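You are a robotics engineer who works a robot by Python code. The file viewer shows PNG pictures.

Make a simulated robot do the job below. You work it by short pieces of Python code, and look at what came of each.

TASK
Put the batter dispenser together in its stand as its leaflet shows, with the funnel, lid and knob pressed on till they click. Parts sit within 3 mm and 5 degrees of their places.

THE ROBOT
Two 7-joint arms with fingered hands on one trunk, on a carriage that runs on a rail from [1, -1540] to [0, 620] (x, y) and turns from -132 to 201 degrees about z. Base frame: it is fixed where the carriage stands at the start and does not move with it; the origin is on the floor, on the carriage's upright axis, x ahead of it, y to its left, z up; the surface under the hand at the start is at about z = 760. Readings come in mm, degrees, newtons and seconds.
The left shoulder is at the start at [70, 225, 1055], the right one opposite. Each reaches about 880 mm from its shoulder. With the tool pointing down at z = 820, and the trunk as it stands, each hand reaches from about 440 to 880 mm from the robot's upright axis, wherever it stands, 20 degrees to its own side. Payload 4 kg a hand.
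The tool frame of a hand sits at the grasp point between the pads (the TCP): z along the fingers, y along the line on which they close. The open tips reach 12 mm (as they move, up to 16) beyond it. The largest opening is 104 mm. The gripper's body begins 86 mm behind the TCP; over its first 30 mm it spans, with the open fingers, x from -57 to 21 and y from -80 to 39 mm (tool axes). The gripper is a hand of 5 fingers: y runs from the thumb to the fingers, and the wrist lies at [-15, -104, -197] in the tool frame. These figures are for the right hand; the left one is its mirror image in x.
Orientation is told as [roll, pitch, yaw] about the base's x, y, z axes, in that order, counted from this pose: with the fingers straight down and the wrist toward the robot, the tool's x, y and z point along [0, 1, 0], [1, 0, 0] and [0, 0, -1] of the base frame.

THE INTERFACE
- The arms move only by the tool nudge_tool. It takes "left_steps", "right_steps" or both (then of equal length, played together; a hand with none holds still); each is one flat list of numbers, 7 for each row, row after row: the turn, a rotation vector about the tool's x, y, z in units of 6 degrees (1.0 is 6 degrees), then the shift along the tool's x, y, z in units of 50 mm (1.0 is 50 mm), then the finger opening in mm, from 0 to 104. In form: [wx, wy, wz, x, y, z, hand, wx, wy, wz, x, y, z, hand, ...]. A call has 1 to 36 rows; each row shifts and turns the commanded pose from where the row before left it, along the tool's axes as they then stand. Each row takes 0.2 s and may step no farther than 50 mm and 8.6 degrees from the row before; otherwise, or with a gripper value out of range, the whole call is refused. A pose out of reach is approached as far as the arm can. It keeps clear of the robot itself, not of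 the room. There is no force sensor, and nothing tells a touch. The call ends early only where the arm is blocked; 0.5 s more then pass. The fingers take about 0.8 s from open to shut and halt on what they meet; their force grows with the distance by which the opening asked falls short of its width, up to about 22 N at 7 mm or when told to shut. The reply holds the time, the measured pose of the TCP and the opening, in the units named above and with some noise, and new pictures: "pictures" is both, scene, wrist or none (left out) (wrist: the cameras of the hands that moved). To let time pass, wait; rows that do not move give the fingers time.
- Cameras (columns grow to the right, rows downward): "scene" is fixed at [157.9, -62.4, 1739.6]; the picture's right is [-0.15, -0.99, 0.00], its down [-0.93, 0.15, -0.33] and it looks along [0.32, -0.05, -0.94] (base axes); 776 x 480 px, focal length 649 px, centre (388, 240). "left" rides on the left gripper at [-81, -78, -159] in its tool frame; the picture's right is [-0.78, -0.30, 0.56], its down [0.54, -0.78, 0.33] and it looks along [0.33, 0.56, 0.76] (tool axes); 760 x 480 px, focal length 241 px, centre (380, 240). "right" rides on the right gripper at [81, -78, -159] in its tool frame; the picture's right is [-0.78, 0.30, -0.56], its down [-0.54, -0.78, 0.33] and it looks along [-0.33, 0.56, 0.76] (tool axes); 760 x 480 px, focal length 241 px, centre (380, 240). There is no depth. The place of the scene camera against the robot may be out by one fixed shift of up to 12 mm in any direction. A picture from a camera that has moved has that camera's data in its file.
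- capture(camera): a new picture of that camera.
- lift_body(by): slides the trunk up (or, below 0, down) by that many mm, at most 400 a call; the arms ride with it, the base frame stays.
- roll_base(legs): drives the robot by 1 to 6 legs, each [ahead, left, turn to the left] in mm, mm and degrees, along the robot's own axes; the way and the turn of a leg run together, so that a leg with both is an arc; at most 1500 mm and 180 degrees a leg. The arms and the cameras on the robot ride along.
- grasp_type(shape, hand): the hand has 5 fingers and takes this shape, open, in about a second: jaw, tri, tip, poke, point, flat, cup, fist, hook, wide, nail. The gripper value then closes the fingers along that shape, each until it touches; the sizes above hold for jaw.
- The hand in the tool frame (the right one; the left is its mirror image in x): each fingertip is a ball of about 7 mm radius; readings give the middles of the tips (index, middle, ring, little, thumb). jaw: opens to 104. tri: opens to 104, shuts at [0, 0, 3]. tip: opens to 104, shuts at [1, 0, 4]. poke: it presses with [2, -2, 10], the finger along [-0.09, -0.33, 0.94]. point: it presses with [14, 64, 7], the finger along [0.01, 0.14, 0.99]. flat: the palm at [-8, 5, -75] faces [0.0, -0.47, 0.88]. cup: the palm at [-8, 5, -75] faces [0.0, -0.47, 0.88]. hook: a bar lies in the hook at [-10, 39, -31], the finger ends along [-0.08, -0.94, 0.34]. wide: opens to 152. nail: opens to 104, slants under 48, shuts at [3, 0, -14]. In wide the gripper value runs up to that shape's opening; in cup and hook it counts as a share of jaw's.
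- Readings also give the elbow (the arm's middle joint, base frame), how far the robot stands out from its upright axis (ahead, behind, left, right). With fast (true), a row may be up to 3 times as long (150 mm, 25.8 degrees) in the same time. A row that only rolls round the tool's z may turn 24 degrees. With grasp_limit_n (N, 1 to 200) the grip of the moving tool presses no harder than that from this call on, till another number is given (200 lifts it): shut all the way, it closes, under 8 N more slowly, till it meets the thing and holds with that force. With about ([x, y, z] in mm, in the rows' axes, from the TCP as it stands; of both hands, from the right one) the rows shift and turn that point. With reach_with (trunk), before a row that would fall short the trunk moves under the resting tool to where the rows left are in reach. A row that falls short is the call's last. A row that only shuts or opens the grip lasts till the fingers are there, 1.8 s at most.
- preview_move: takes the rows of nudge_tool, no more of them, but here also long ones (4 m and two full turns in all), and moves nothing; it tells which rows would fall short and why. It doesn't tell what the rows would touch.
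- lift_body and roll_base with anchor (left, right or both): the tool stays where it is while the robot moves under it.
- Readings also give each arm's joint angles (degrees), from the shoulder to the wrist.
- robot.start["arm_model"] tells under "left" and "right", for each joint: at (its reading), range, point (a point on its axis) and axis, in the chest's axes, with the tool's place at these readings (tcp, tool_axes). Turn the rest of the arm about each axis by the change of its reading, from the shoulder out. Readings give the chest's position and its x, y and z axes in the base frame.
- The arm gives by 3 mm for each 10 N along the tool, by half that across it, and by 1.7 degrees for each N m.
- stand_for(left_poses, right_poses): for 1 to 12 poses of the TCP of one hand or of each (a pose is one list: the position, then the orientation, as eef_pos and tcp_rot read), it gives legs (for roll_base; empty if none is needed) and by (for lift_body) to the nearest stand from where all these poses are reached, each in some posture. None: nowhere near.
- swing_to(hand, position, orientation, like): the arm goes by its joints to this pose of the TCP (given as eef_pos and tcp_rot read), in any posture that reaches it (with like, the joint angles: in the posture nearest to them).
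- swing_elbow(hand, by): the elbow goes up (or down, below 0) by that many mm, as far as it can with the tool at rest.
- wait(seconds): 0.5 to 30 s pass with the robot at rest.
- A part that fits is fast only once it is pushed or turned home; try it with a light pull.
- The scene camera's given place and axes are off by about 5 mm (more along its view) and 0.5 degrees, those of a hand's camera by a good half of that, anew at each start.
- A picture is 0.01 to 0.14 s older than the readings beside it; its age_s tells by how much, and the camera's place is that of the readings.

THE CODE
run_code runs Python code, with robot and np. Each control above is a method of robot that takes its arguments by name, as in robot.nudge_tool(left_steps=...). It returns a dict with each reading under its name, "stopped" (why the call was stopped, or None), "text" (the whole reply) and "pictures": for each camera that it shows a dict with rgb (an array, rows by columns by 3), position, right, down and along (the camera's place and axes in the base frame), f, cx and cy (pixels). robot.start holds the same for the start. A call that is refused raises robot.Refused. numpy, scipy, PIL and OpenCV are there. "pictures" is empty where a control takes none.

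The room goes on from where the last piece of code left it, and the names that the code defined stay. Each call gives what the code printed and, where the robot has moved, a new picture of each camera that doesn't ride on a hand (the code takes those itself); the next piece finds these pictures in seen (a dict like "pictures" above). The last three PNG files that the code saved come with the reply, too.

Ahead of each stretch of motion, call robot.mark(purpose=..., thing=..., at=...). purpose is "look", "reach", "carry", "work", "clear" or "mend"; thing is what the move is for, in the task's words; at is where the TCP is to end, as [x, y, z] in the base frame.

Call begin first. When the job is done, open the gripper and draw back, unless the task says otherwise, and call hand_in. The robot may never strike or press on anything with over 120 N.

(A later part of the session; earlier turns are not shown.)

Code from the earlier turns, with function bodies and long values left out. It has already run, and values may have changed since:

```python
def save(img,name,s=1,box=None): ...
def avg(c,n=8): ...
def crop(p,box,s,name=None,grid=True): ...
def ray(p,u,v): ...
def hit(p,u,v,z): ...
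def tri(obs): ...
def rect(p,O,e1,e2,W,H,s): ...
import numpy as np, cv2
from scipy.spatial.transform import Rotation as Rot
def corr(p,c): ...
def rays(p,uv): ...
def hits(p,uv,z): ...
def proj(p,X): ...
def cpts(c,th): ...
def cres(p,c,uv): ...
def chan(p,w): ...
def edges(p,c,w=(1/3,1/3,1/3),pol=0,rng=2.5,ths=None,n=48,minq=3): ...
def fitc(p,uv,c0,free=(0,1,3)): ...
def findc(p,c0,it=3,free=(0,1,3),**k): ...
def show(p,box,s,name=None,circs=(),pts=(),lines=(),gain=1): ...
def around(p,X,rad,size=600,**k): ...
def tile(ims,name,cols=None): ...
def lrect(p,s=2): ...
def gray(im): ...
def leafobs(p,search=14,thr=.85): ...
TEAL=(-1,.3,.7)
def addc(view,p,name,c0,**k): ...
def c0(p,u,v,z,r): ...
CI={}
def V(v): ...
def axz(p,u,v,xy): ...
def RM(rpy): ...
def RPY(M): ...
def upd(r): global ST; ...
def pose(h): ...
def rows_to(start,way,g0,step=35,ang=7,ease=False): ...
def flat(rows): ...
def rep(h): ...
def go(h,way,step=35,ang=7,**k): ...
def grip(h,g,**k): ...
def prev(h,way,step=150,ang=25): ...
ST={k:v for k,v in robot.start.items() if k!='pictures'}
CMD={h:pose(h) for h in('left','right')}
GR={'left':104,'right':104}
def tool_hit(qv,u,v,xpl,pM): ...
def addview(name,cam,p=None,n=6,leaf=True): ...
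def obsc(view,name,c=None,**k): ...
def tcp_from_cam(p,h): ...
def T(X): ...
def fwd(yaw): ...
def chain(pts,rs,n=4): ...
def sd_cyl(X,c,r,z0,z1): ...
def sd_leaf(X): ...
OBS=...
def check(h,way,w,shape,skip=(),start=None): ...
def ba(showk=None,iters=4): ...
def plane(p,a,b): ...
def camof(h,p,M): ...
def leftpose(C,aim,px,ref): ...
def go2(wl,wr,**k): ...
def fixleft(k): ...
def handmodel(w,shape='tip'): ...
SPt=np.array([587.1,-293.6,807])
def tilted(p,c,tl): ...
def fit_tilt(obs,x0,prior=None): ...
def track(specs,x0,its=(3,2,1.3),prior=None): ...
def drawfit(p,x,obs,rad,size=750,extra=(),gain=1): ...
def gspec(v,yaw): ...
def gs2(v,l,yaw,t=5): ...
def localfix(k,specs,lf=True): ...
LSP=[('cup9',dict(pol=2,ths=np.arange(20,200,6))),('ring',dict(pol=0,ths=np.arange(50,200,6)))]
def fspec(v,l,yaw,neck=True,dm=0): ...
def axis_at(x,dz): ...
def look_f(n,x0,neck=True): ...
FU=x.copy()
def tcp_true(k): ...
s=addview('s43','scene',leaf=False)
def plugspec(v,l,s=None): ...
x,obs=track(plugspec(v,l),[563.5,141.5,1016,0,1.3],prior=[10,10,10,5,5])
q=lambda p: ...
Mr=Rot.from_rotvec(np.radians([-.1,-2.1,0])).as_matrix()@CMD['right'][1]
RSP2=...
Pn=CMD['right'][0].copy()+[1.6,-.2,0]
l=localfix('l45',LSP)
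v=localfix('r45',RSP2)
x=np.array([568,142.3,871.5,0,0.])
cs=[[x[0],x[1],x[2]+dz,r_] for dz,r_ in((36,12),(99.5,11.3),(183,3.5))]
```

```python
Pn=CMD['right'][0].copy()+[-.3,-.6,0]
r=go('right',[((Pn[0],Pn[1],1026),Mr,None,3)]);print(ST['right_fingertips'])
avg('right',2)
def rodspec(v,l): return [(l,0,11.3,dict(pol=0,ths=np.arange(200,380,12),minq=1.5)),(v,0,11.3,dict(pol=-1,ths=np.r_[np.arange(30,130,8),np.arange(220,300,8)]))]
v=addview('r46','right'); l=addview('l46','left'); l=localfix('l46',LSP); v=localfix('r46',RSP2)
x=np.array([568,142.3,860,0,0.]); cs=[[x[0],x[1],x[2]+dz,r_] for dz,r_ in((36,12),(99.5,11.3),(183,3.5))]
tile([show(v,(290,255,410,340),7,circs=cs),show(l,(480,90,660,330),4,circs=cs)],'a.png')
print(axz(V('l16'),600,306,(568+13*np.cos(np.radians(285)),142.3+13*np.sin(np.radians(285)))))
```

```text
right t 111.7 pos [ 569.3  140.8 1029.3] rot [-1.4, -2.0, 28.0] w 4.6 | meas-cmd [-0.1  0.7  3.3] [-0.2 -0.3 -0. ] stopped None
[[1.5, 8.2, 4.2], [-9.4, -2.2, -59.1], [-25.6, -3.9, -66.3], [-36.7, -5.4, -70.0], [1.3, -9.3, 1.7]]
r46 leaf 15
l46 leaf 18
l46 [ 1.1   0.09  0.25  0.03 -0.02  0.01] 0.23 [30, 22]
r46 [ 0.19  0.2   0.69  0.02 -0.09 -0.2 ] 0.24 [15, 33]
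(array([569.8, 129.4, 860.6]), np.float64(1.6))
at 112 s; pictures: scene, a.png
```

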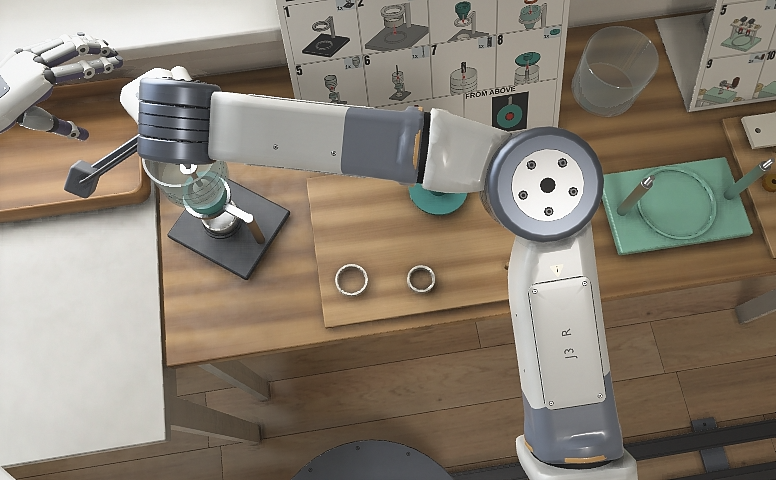

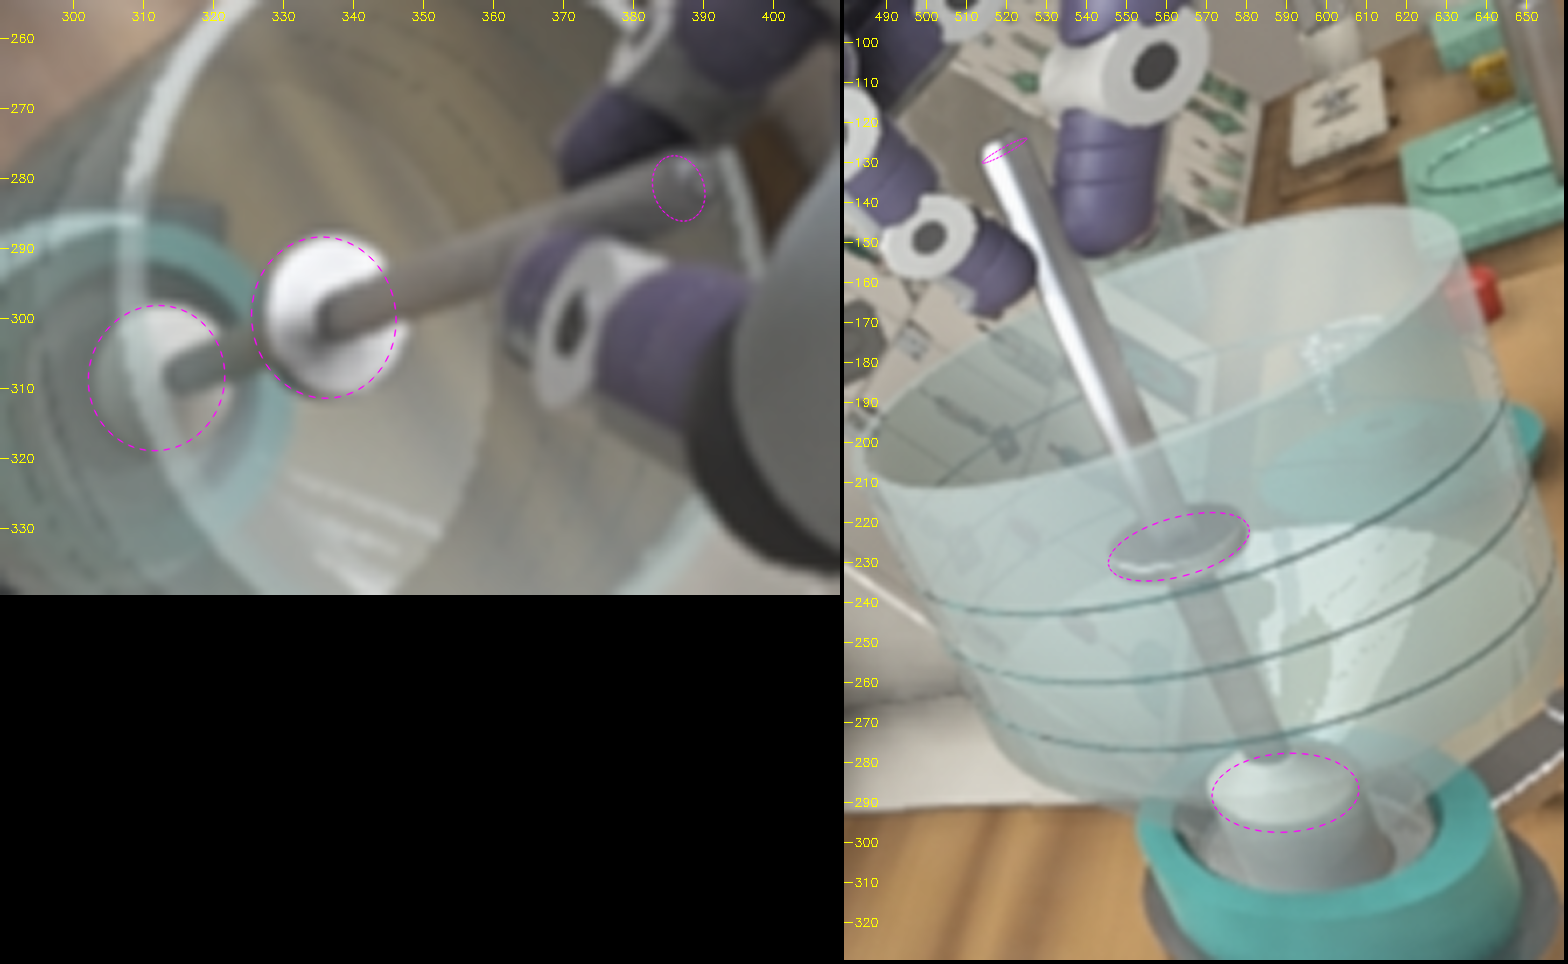

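```python
robot.mark(purpose='clear',thing='plunger rod',at=[569,140,1066])
Pn=CMD['right'][0].copy()
r=go('right',[(Pn+[0,0,2.5],Mr,14),(Pn+[0,0,3.5],Mr,26),(Pn+[0,0,12],Mr,32),(Pn+[0,0,44],(0,0,27),34,16)])
avg('right',2)
v=addview('r47','right'); l=addview('l47','left'); l=localfix('l47',LSP); v=localfix('r47',RSP2)
x=np.array([568,142.3,861,0,0.]); cs=[[x[0],x[1],x[2]+dz,r_] for dz,r_ in((36,12),(99.5,11.3),(183,3.5))]
tile([show(v,(280,255,400,340),7,circs=cs),show(l,(480,90,660,330),4,circs=cs)],'a.png')
OBS.pop('rod'); OBS['rodS']=lambda X:sd_cyl(X,(568,142.3),4,900,1045)
robot.mark(purpose='reach',thing='spring',at=[587,-294,801])
wr=[((570,50,1068),(0,0,22),34,30),((584,-230,905),(0,0,4),34,40),((587.5,-290,845),(0,0,0),34,28),((588,-294.5,826),(0,0,0),34,10)]
check('right',wr,36,'tip')
r=go('right',wr); print(ST['right_fingertips'])
avg('right',3)
v=addview('r48','right'); l=addview('l48','left'); v=localfix('r48',[]); s=addview('s48','scene',leaf=False)
cs=[[*SPt,7.2],[*SPt[:2],770,7.2]]
tile([around(v,SPt,45,size=750,circs=cs),around(s,SPt,45,size=750,circs=cs)],'b.png')
```

```text
right t 113.8 pos [ 568.6  141.1 1069.6] rot [0.0, 0.0, 27.2] w 33.9 | meas-cmd [-0.8  1.  -0.4] [ 0.  -0.   0.2] stopped None
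r47 leaf 19
l47 leaf 22
l47 [ 1.01  0.18  0.31  0.03 -0.01 -0.  ] 0.19 [30, 23]
r47 [-0.78  0.54  1.89  0.07 -0.03 -0.1 ] 0.19 [15, 33]
[ 570   50 1068] {'rodS': (21, (0, 25, 4))}
[ 584 -230  905] {}
[ 588. -290.  845.] {}
[ 588. -294.  826.] {'spring': (15, (0, -25, 3))}
right t 118.1 pos [ 586.7 -291.7  825.3] rot [0.0, 0.2, 0.0] w 33.5 | meas-cmd [-1.3  2.8 -0.7] [0.  0.2 0. ] stopped None
[[0.6, 23.6, 4.5], [-7.7, -4.4, -46.8], [-25.1, -7.8, -56.2], [-37.5, -7.4, -60.7], [1.1, -24.2, 3.6]]
r48 leaf 14
l48 leaf 22
r48 [-0.33  0.19  1.02 -0.04  0.05 -0.06] 0.1 []
at 118 s; pictures: scene, a.png, b.png
```

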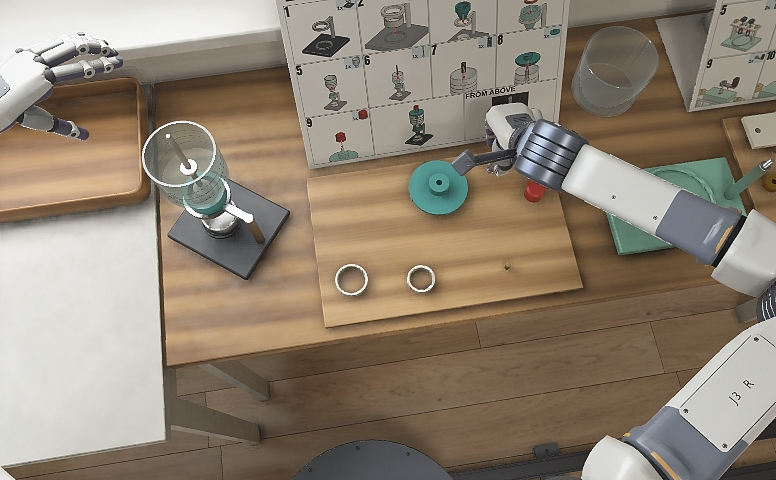

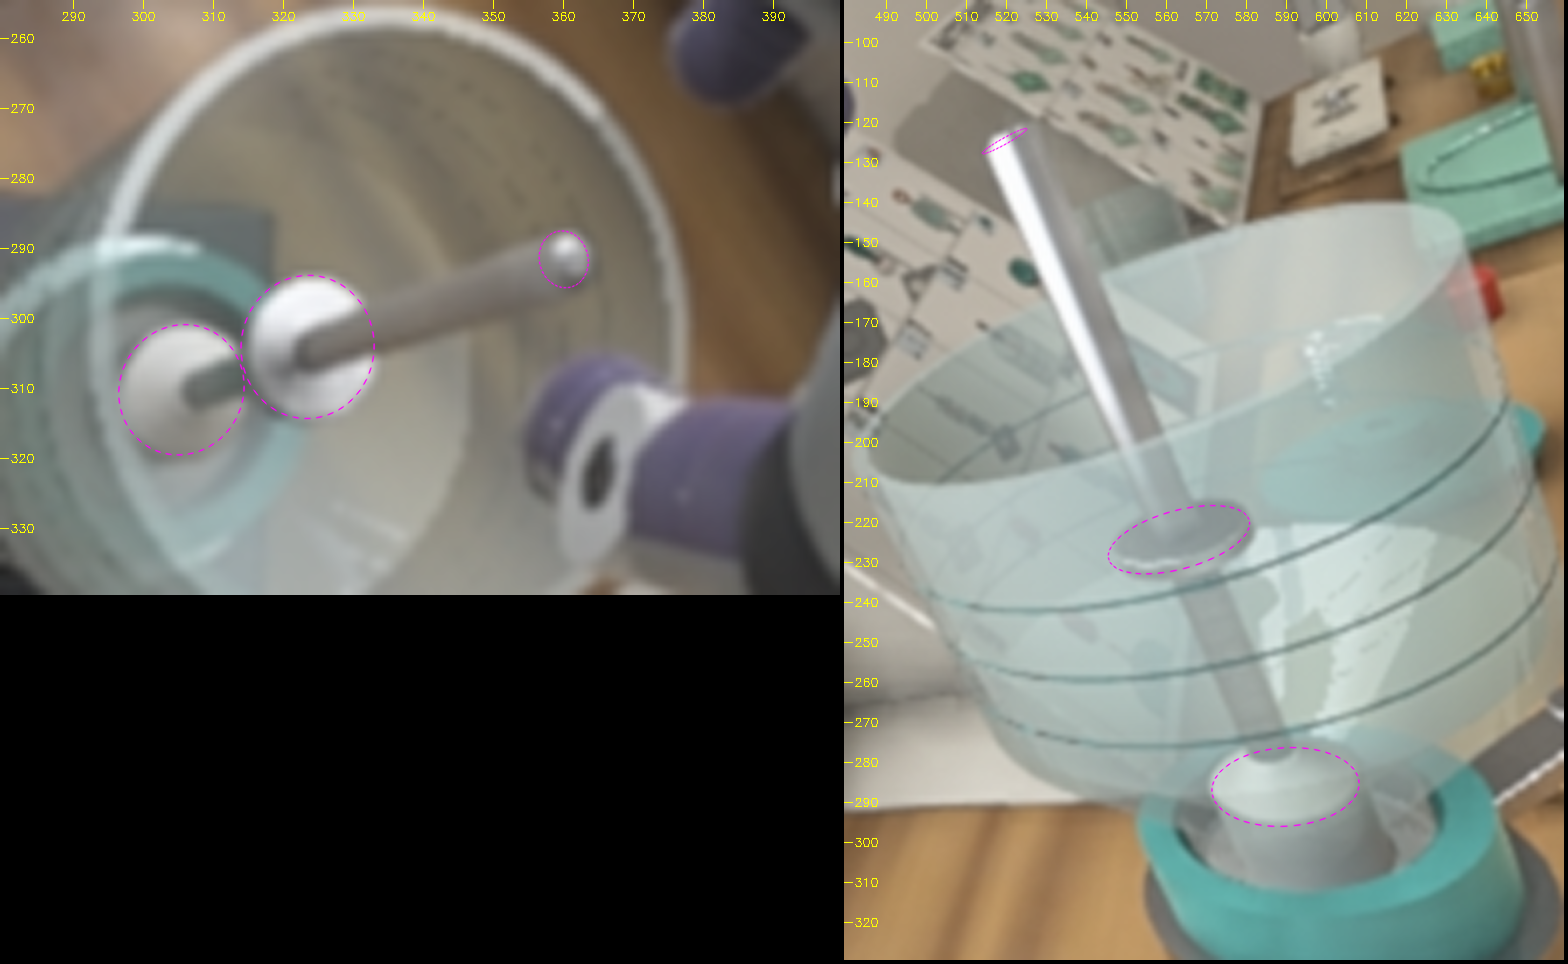

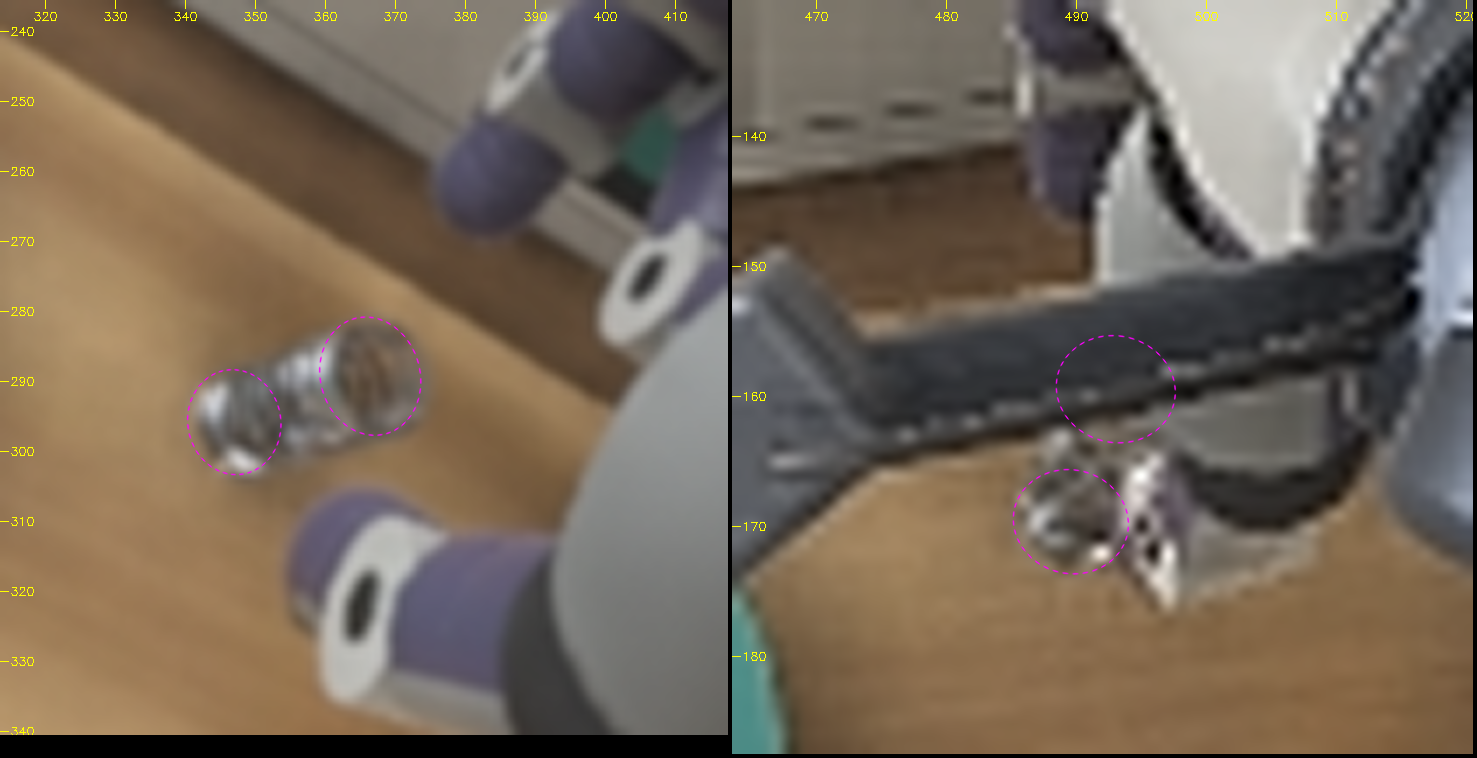

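```python
sp_=tri([(v,367,289.7),(V('r17'),354.5,225),(V('scene'),493,159),(V('r38'),297.7,236)]);print(sp_)
p,M=tcp_true('r48'); d=M.T@(sp_[0]-p); print(p,d)
dd=M@np.array([d[0]-.7,d[1]+.3,0]); Pn=CMD['right'][0]+[dd[0],dd[1],0]
r=go('right',[((Pn[0],Pn[1],812),(0,0,0),32,8),((Pn[0],Pn[1],801),(0,0,0),28,6)])
v=addview('r49','right'); v=localfix('r49',[]); p,M=tcp_true('r49'); d=M.T@(sp_[0]-p); print(d)
im0=around(v,SPt,40,size=700,circs=cs)
if abs(d[0]-.7)<2 and abs(d[1])<2.5:
    r=grip('right',0,grasp_limit_n=7)
v=addview('r50','right'); v=localfix('r50',[])
tile([im0,around(v,SPt,40,size=700,circs=cs)],'a.png')
```

```text
(array([ 587.35594332, -294.0083677 ,  806.89150488]), [array([-0.1, -0.6]), array([ 0.2, -0.3]), array([0.2, 0.3]), array([-0.2,  0. ])])
[ 585.72962588 -292.54381167  825.64156729] [-1.47807095  1.7106679  18.74149393]
right t 119.3 pos [ 590.3 -295.1  801.1] rot [0.1, 0.2, 0.1] w 28.9 | meas-cmd [0.3 1.6 0.1] [0.1 0.2 0.1] stopped None
r49 leaf 10
r49 [ 0.5   0.19 -0.31 -0.    0.06 -0.01] 0.07 []
[ 0.70444303 -0.98335415 -5.90901722]
right t 120.9 pos [ 590.1 -295.2  801.3] rot [0.0, 0.2, 0.0] w 11.9 | meas-cmd [0.1 1.5 0.3] [0.  0.2 0. ] stopped None
[[1.3, 12.5, 4.3], [-7.8, -3.6, -52.1], [-25.2, -6.0, -60.7], [-36.2, -7.5, -67.5], [0.3, -12.3, 2.9]]
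r50 leaf 10
r50 [ 0.45  0.22 -0.34 -0.    0.07 -0.01] 0.08 []
at 121 s; pictures: scene, a.png
```

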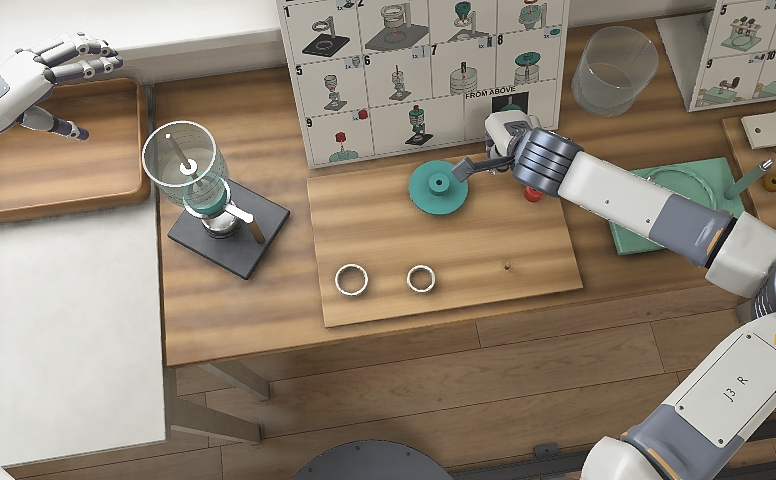

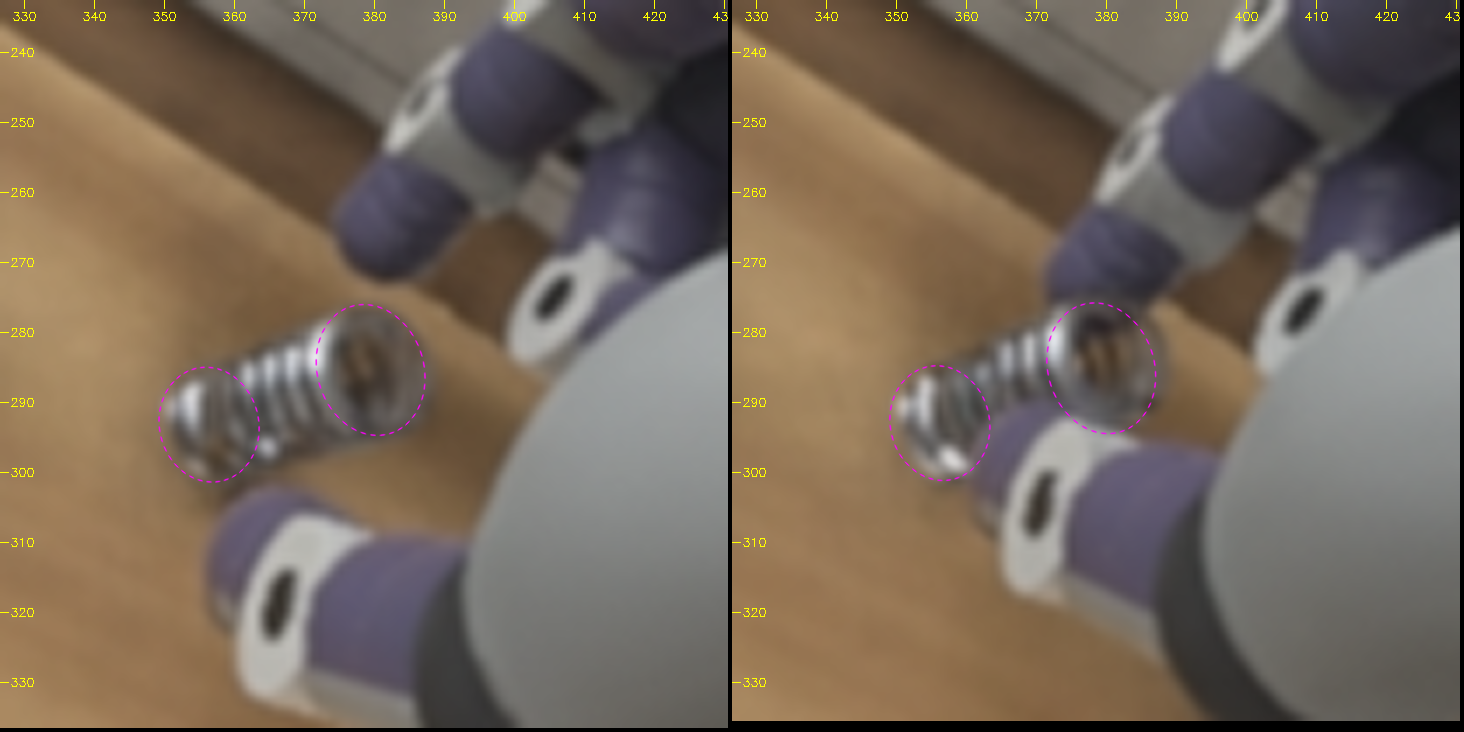

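```python
robot.mark(purpose='carry',thing='spring',at=[568,142,1030])
Pn=CMD['right'][0].copy()
wr=[(Pn+[0,0,10],(0,0,0),None,5),(Pn+[0,0,34],(0,0,0),None,12),((586,-255,905),(0,0,4),None,28),((576,-30,1070),(0,0,24),None,36),((569,118,1098),(0,0,36),None,30),((568.5,140.5,1087),(0,0,38),None,9)]
r=go('right',wr);print(ST['right_fingertips'],ST['right_joint angles'])
avg('right',3)
v=addview('r51','right'); l=addview('l51','left'); l=localfix('l51',LSP); v=localfix('r51',RSP2)
cs=[[568,142.3,1044,3.5],[568,142.3,1056,7.2],[568,142.3,1093,7.2]]
tile([show(v,(315,255,405,325),9,circs=cs,gain=1.2),show(l,(465,40,555,155),8,circs=cs)],'a.png')
```

```text
right t 126.2 pos [ 568.   142.6 1086.5] rot [0.0, -0.1, 37.8] w 12.5 | meas-cmd [-0.5  2.1 -0.5] [ 0.1 -0.1 -0.2] stopped None
[[1.3, 12.5, 4.3], [-7.9, -2.7, -58.9], [-25.4, -4.2, -64.8], [-37.8, -6.6, -70.5], [0.3, -12.3, 2.9]] [118.2, 2.7, -89.9, 70.1, -83.8, 69.1, -145.9]
r51 leaf 20
l51 leaf 22
l51 [ 0.86  0.12  0.28  0.02 -0.01 -0.  ] 0.2 [30, 21]
r51 [-1.66  1.41  1.33  0.01  0.03  0.01] 0.17 [15, 36]
at 126 s; pictures: scene, a.png
```

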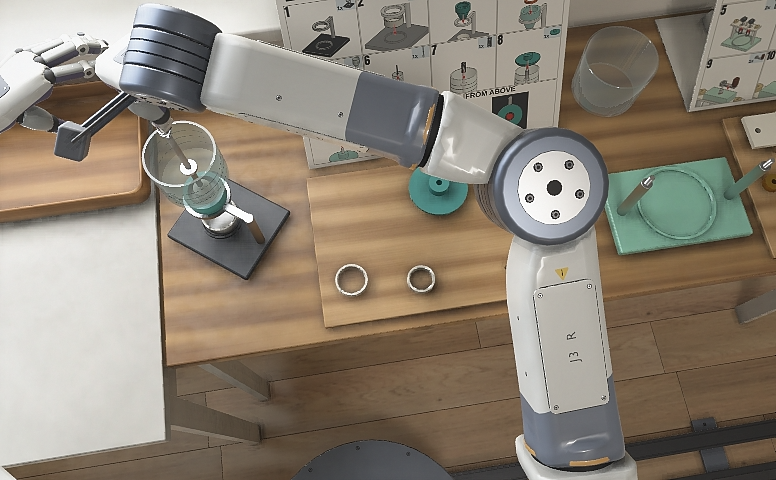

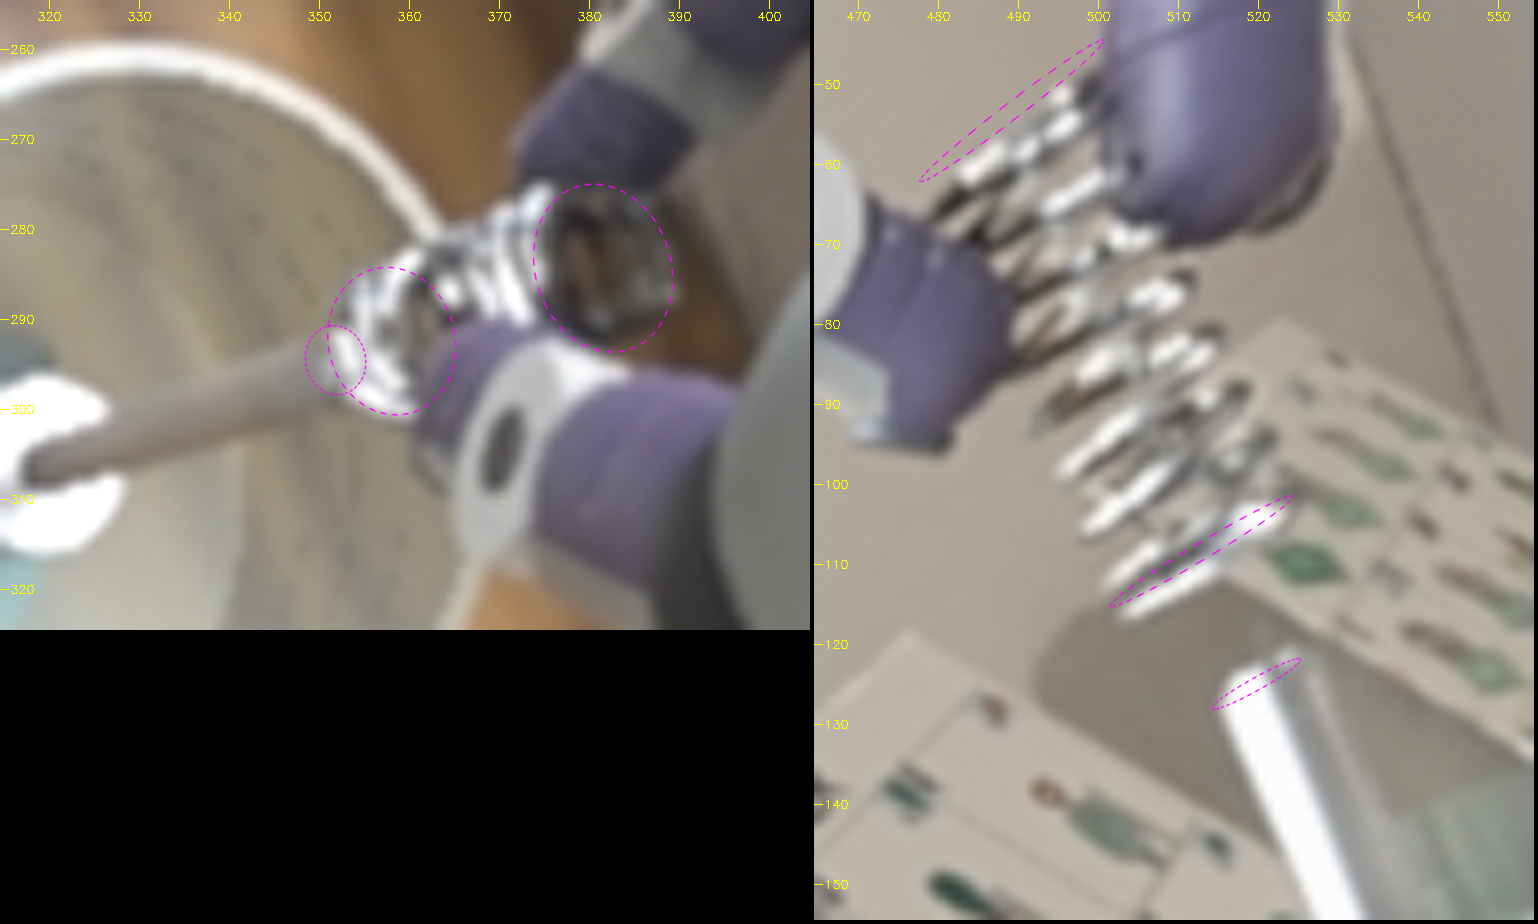

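```python
Pn=CMD['right'][0].copy()+[-.6,0,0]
r=go('right',[((Pn[0],Pn[1],1081),(0,0,38),None,6),((Pn[0],Pn[1],1070),(0,0,38),None,2.8)])
avg('right',2)
v=addview('r52','right'); l=addview('l52','left'); l=localfix('l52',LSP); v=localfix('r52',RSP2)
cs=[[568,142.3,1044,3.5],[568,142.3,1038.5,7.2],[568,142.3,1075,7.2]]
tile([show(v,(315,255,405,325),9,circs=cs,gain=1.2),show(l,(475,60,565,175),8,circs=cs)],'a.png')
```

```text
right t 127.8 pos [ 568.4  141.  1069. ] rot [0.0, -0.1, 37.6] w 12.5 | meas-cmd [ 0.5  0.5 -1. ] [ 0.1 -0.1 -0.4] stopped None
r52 leaf 20
l52 leaf 22
l52 [-0.57  0.33  0.63  0.16 -0.06  0.01] 0.19 [30, 23]
r52 [-0.39 -0.11  0.64  0.06 -0.   -0.05] 0.14 [15, 36]
at 128 s; pictures: scene, a.png
```

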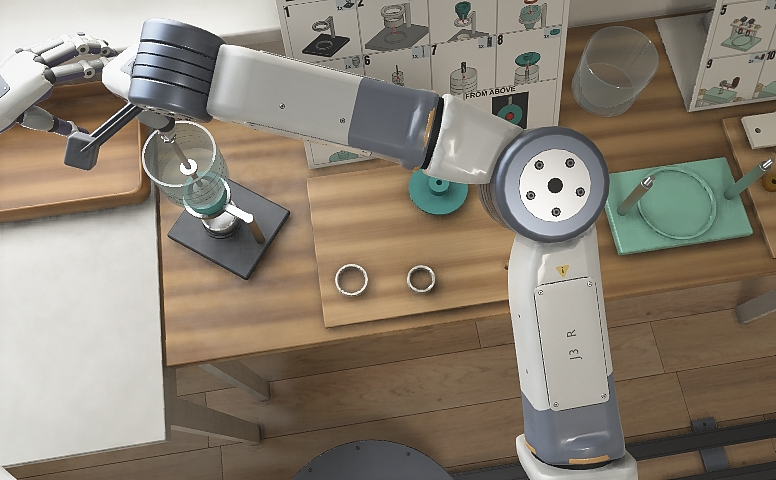

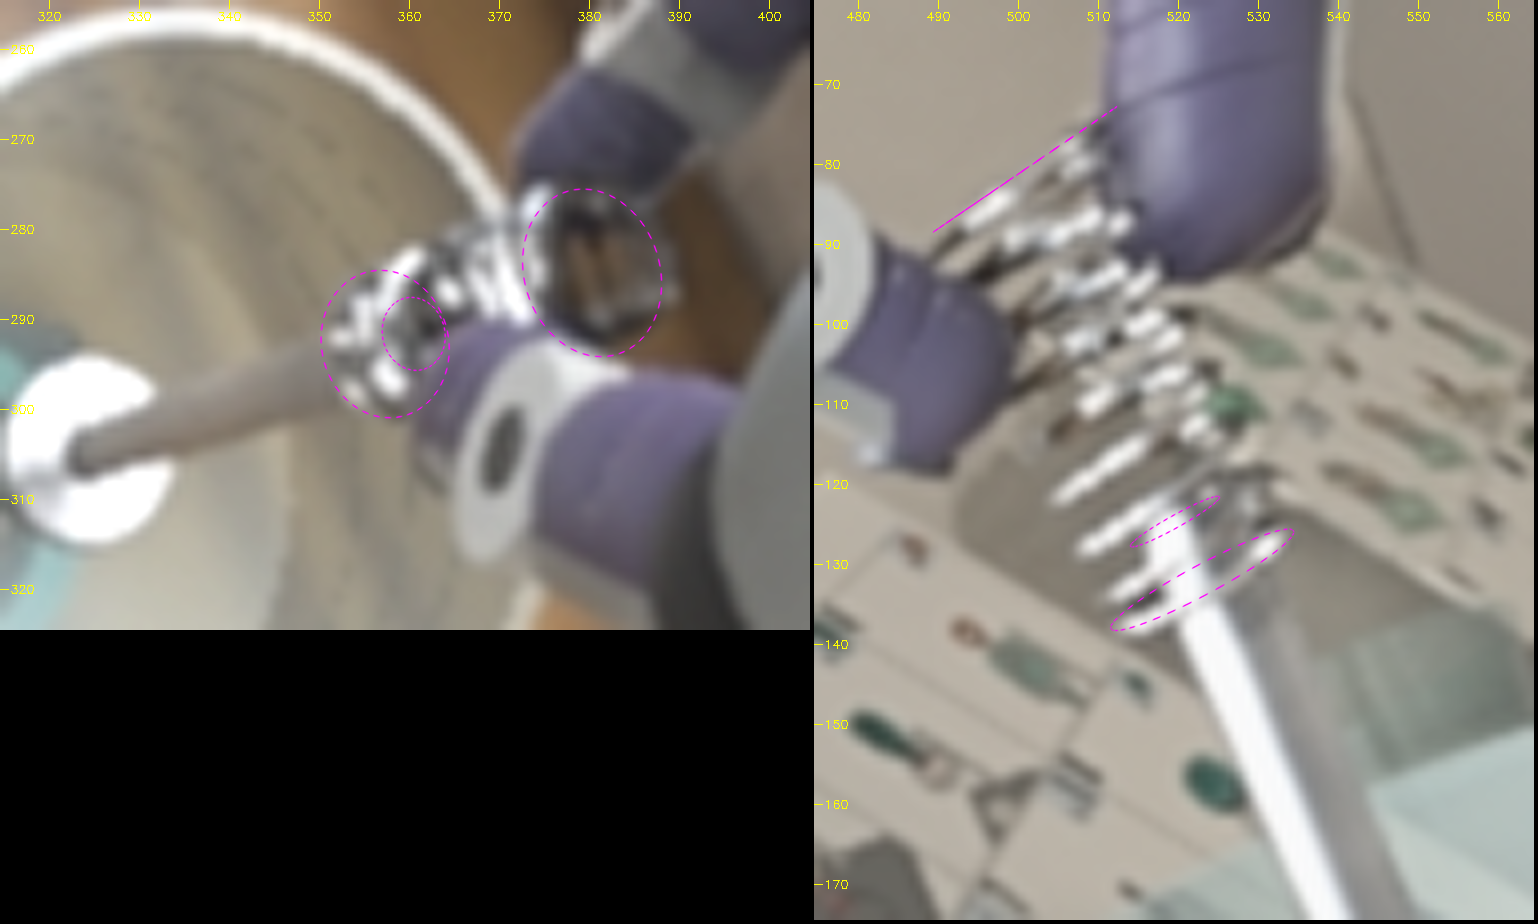

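```python
Pn=CMD['right'][0].copy()+[-.5,.5,0]
r=go('right',[((Pn[0],Pn[1],1028),(0,0,38),None,7)])
robot.mark(purpose='clear',thing='spring',at=[568,141,1068])
r=grip('right',28)
r=go('right',[((Pn[0],Pn[1],1040),(0,0,38),32),((Pn[0],Pn[1],1070),(0,0,36),36,15)])
avg('right',2)
v=addview('r53','right'); l=addview('l53','left'); l=localfix('l53',LSP); v=localfix('r53',RSP2)
cs=[[568,142.3,1044,3.5],[568,142.3,960.5,11.3],[568,142.3,997,7.2]]
tile([show(v,(295,265,385,335),9,circs=cs,gain=1.2),show(l,(495,110,605,250),6,circs=cs)],'a.png')
```

```text
right t 129.6 pos [ 568.   142.8 1027.8] rot [0.0, -0.1, 37.6] w 12.5 | meas-cmd [ 0.6  1.8 -0.2] [ 0.1 -0.1 -0.4] stopped None
right t 131.0 pos [ 568.1  142.9 1028. ] rot [0.0, -0.1, 37.6] w 28.9 | meas-cmd [0.7 1.9 0. ] [ 0.1 -0.1 -0.4] stopped None
[[0.5, 22.2, 3.9], [-8.8, -3.8, -49.6], [-25.2, -7.0, -58.8], [-36.9, -8.1, -61.5], [-0.2, -22.1, 3.2]]
right t 132.0 pos [ 567.4  143.5 1070. ] rot [0.0, -0.1, 35.9] w 35.2 | meas-cmd [0.  2.5 0. ] [ 0.1 -0.1 -0.1] stopped None
r53 leaf 19
l53 leaf 21
l53 [-0.33  0.36  0.65  0.18 -0.08  0.02] 0.19 [30, 23]
r53 [-0.16 -0.44  0.32  0.04 -0.04 -0.06] 0.13 [15, 32]
at 132 s; pictures: scene, a.png
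```

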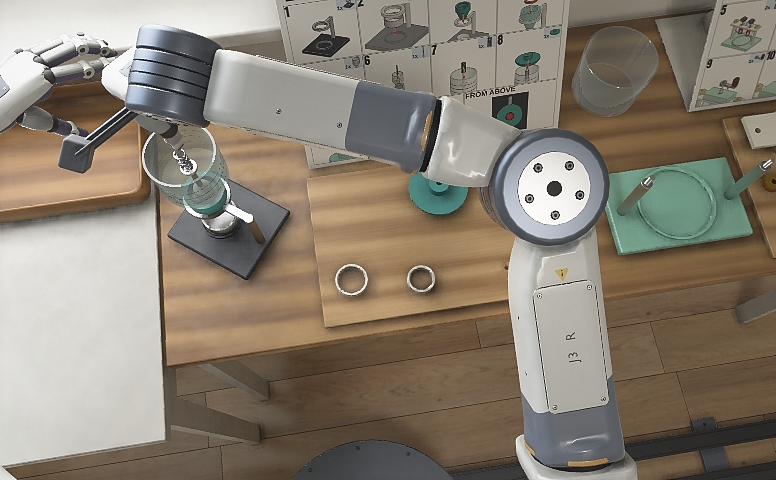

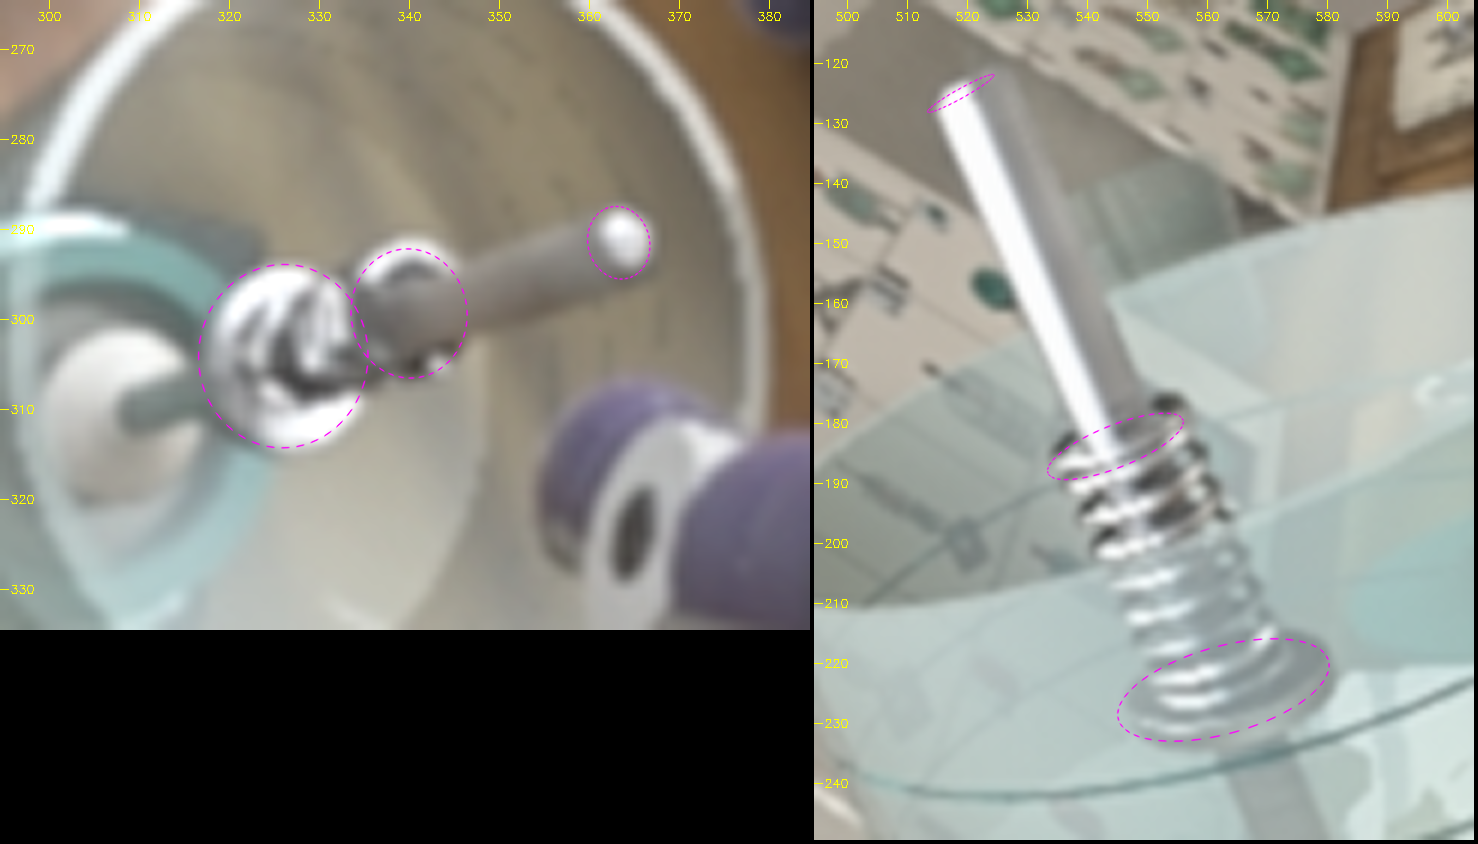

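```python
OBS.pop('spring'); ld=CI['lid'].copy()
robot.mark(purpose='reach',thing='lid',at=[566,-204,793])
r=upd(robot.grasp_type(shape='tri',hand='right')); GR['right']=104
wr=[((567,45,1070),(0,0,31),90,32),((566,-160,900),(0,0,16),60,40),((ld[0],ld[1]+2,842),(0,0,12),52,28),((ld[0]+.5,ld[1]-1.5,820),(0,0,12),52,11)]
check('right',wr,70,'tri')
r=go('right',wr); print(ST['right_fingertips'])
avg('right',3)
v=addview('r54','right'); v=localfix('r54',[])
hub=np.array([ld[0],ld[1],798.8,15]);
c,uv,e=findc(v,ld,w=TEAL,pol=-1,rng=3,ths=np.arange(20,200,6),free=(0,1));print(c,e)
tile([around(v,hub,60,size=750,circs=[c,hub,[*hub[:3],4.3]],gain=1.2),around(V('r11'),hub,60,size=750,circs=[c,hub]),around(V('l11'),hub,60,size=750,circs=[c,hub,c-[0,0,3,0]]),around(V('r17'),hub,60,size=750,circs=[c,hub,c-[0,0,3,0]])],'a.png',2)
```

```text
[ 567   45 1070] {'rodS': (29, (0, 42, 4))}
[ 566 -160  900] {}
[ 566. -201.  842.] {}
[ 566. -205.  820.] {'lid': (23, (0, -42, 3))}
right t 136.9 pos [ 567.1 -202.6  820.4] rot [0.1, 0.2, 11.9] w 52.0 | meas-cmd [0.7 2.  0.4] [ 0.1  0.2 -0.1] stopped None
[[7.9, 32.7, 3.3], [-9.4, 32.7, 4.1], [-24.6, -7.1, -54.8], [-36.9, -8.1, -61.5], [0.1, -33.9, 3.0]]
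r54 leaf 26
r54 [ 0.07  0.58 -0.    0.    0.    0.01] 0.05 []
[ 566.11307508 -203.3227075   780.34662231   47.43370453] 0.17566623848999938
at 137 s; pictures: scene, a.png
```

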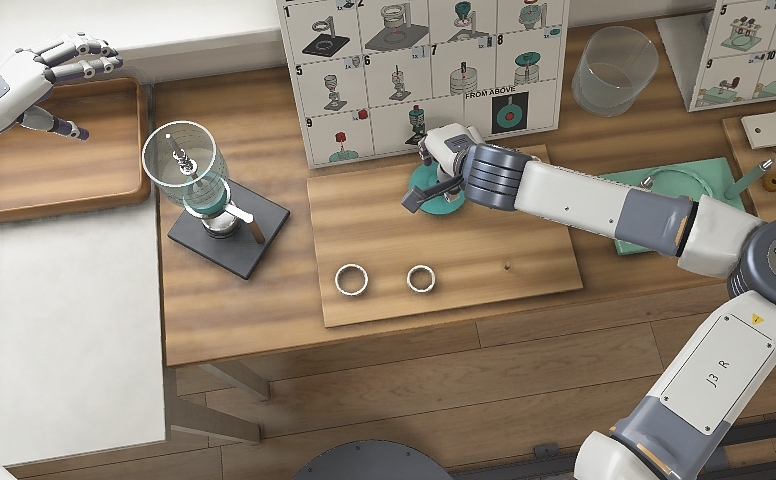

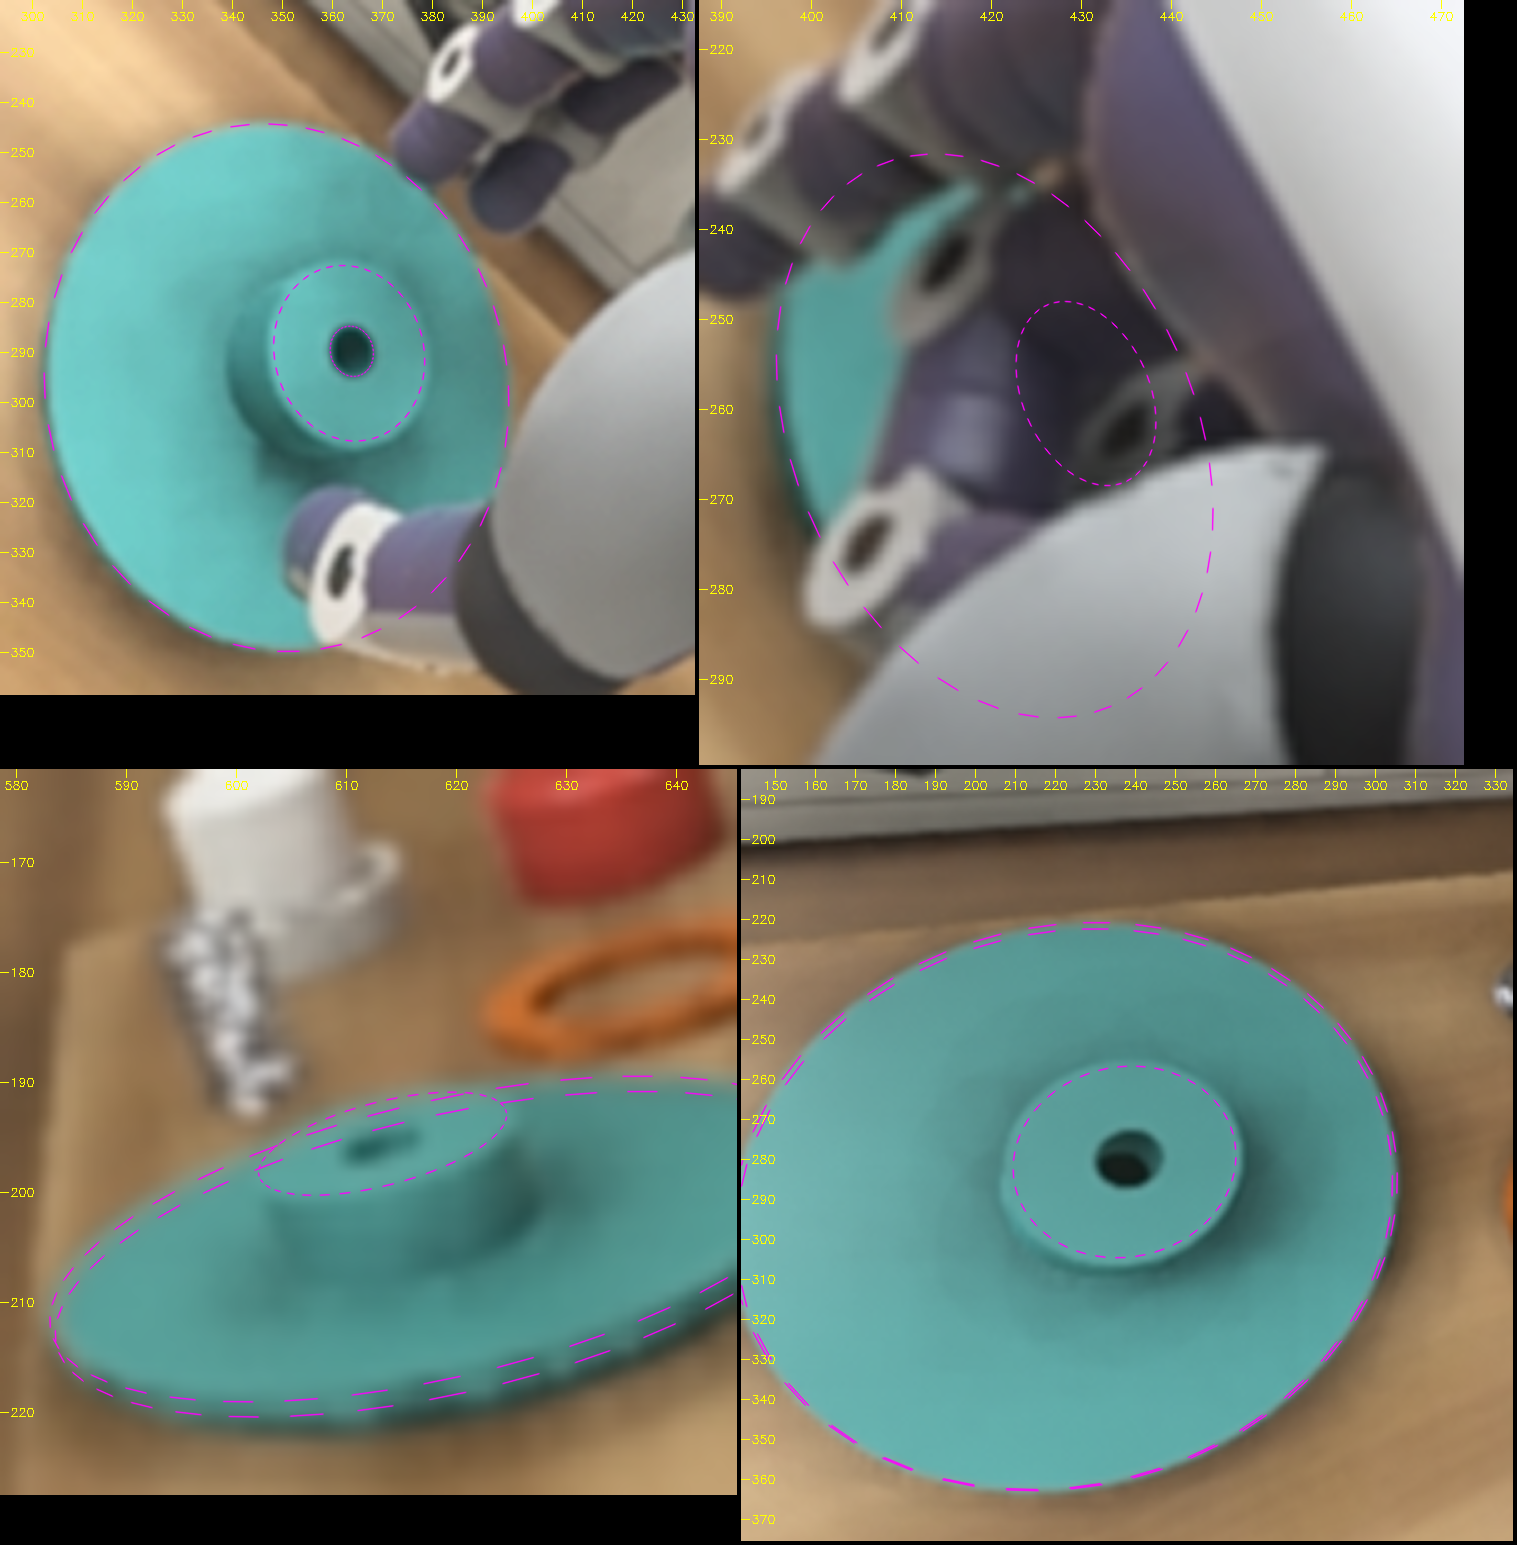

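```python
p,M=tcp_true('r54'); d=M.T@(hub[:3]*[0,0,1]+np.array([c[0],c[1],0])-p); print(p,d)
dd=M@np.array([d[0]+.5,d[1]-.8,0]); Pn=CMD['right'][0]+[dd[0],dd[1],0]
r=go('right',[((Pn[0],Pn[1],803),(0,0,12),48,9),((Pn[0],Pn[1],792.5),(0,0,12),44,5.5)])
v=addview('r55','right'); v=localfix('r55',[]); p,M=tcp_true('r55'); c,uv,e=findc(v,c,w=TEAL,pol=-1,rng=3,ths=np.arange(20,200,6),free=(0,1)); d=M.T@(c[:3]-p); print(c,d)
im0=around(v,hub,60,size=700,circs=[c])
if abs(d[0]+.5)<2.5 and abs(d[1]-.8)<2.5:
    r=grip('right',15,grasp_limit_n=200)
v=addview('r56','right'); v=localfix('r56',[])
tile([im0,around(v,hub,60,size=700,circs=[c])],'a.png')
```

```text
[ 565.36160912 -203.30231442  819.54484213] [-0.17661579  0.80397501 20.74213159]
right t 138.1 pos [ 567.  -202.4  793.3] rot [0.1, 0.1, 11.9] w 45.0 | meas-cmd [0.6 1.9 0.8] [ 0.1  0.1 -0.1] stopped None
r55 leaf 18
r55 [-0.21  1.11 -0.93 -0.02  0.04  0.01] 0.1 []
[ 566.16822093 -203.38807641  780.34662231   47.43370453] [-0.85362111  0.27405408 12.40923512]
right t 139.3 pos [ 566.8 -202.3  793.2] rot [0.1, 0.1, 11.9] w 25.4 | meas-cmd [0.4 2.  0.7] [ 0.1  0.1 -0.1] stopped None
[[8.6, 18.1, 3.1], [-9.1, 18.6, 3.0], [-25.8, -7.8, -59.9], [-35.3, -8.2, -66.1], [0.6, -18.6, 2.3]]
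r56 leaf 18
r56 [-0.19  1.05 -1.01 -0.02  0.05  0.01] 0.1 []
at 139 s; pictures: scene, a.png
```

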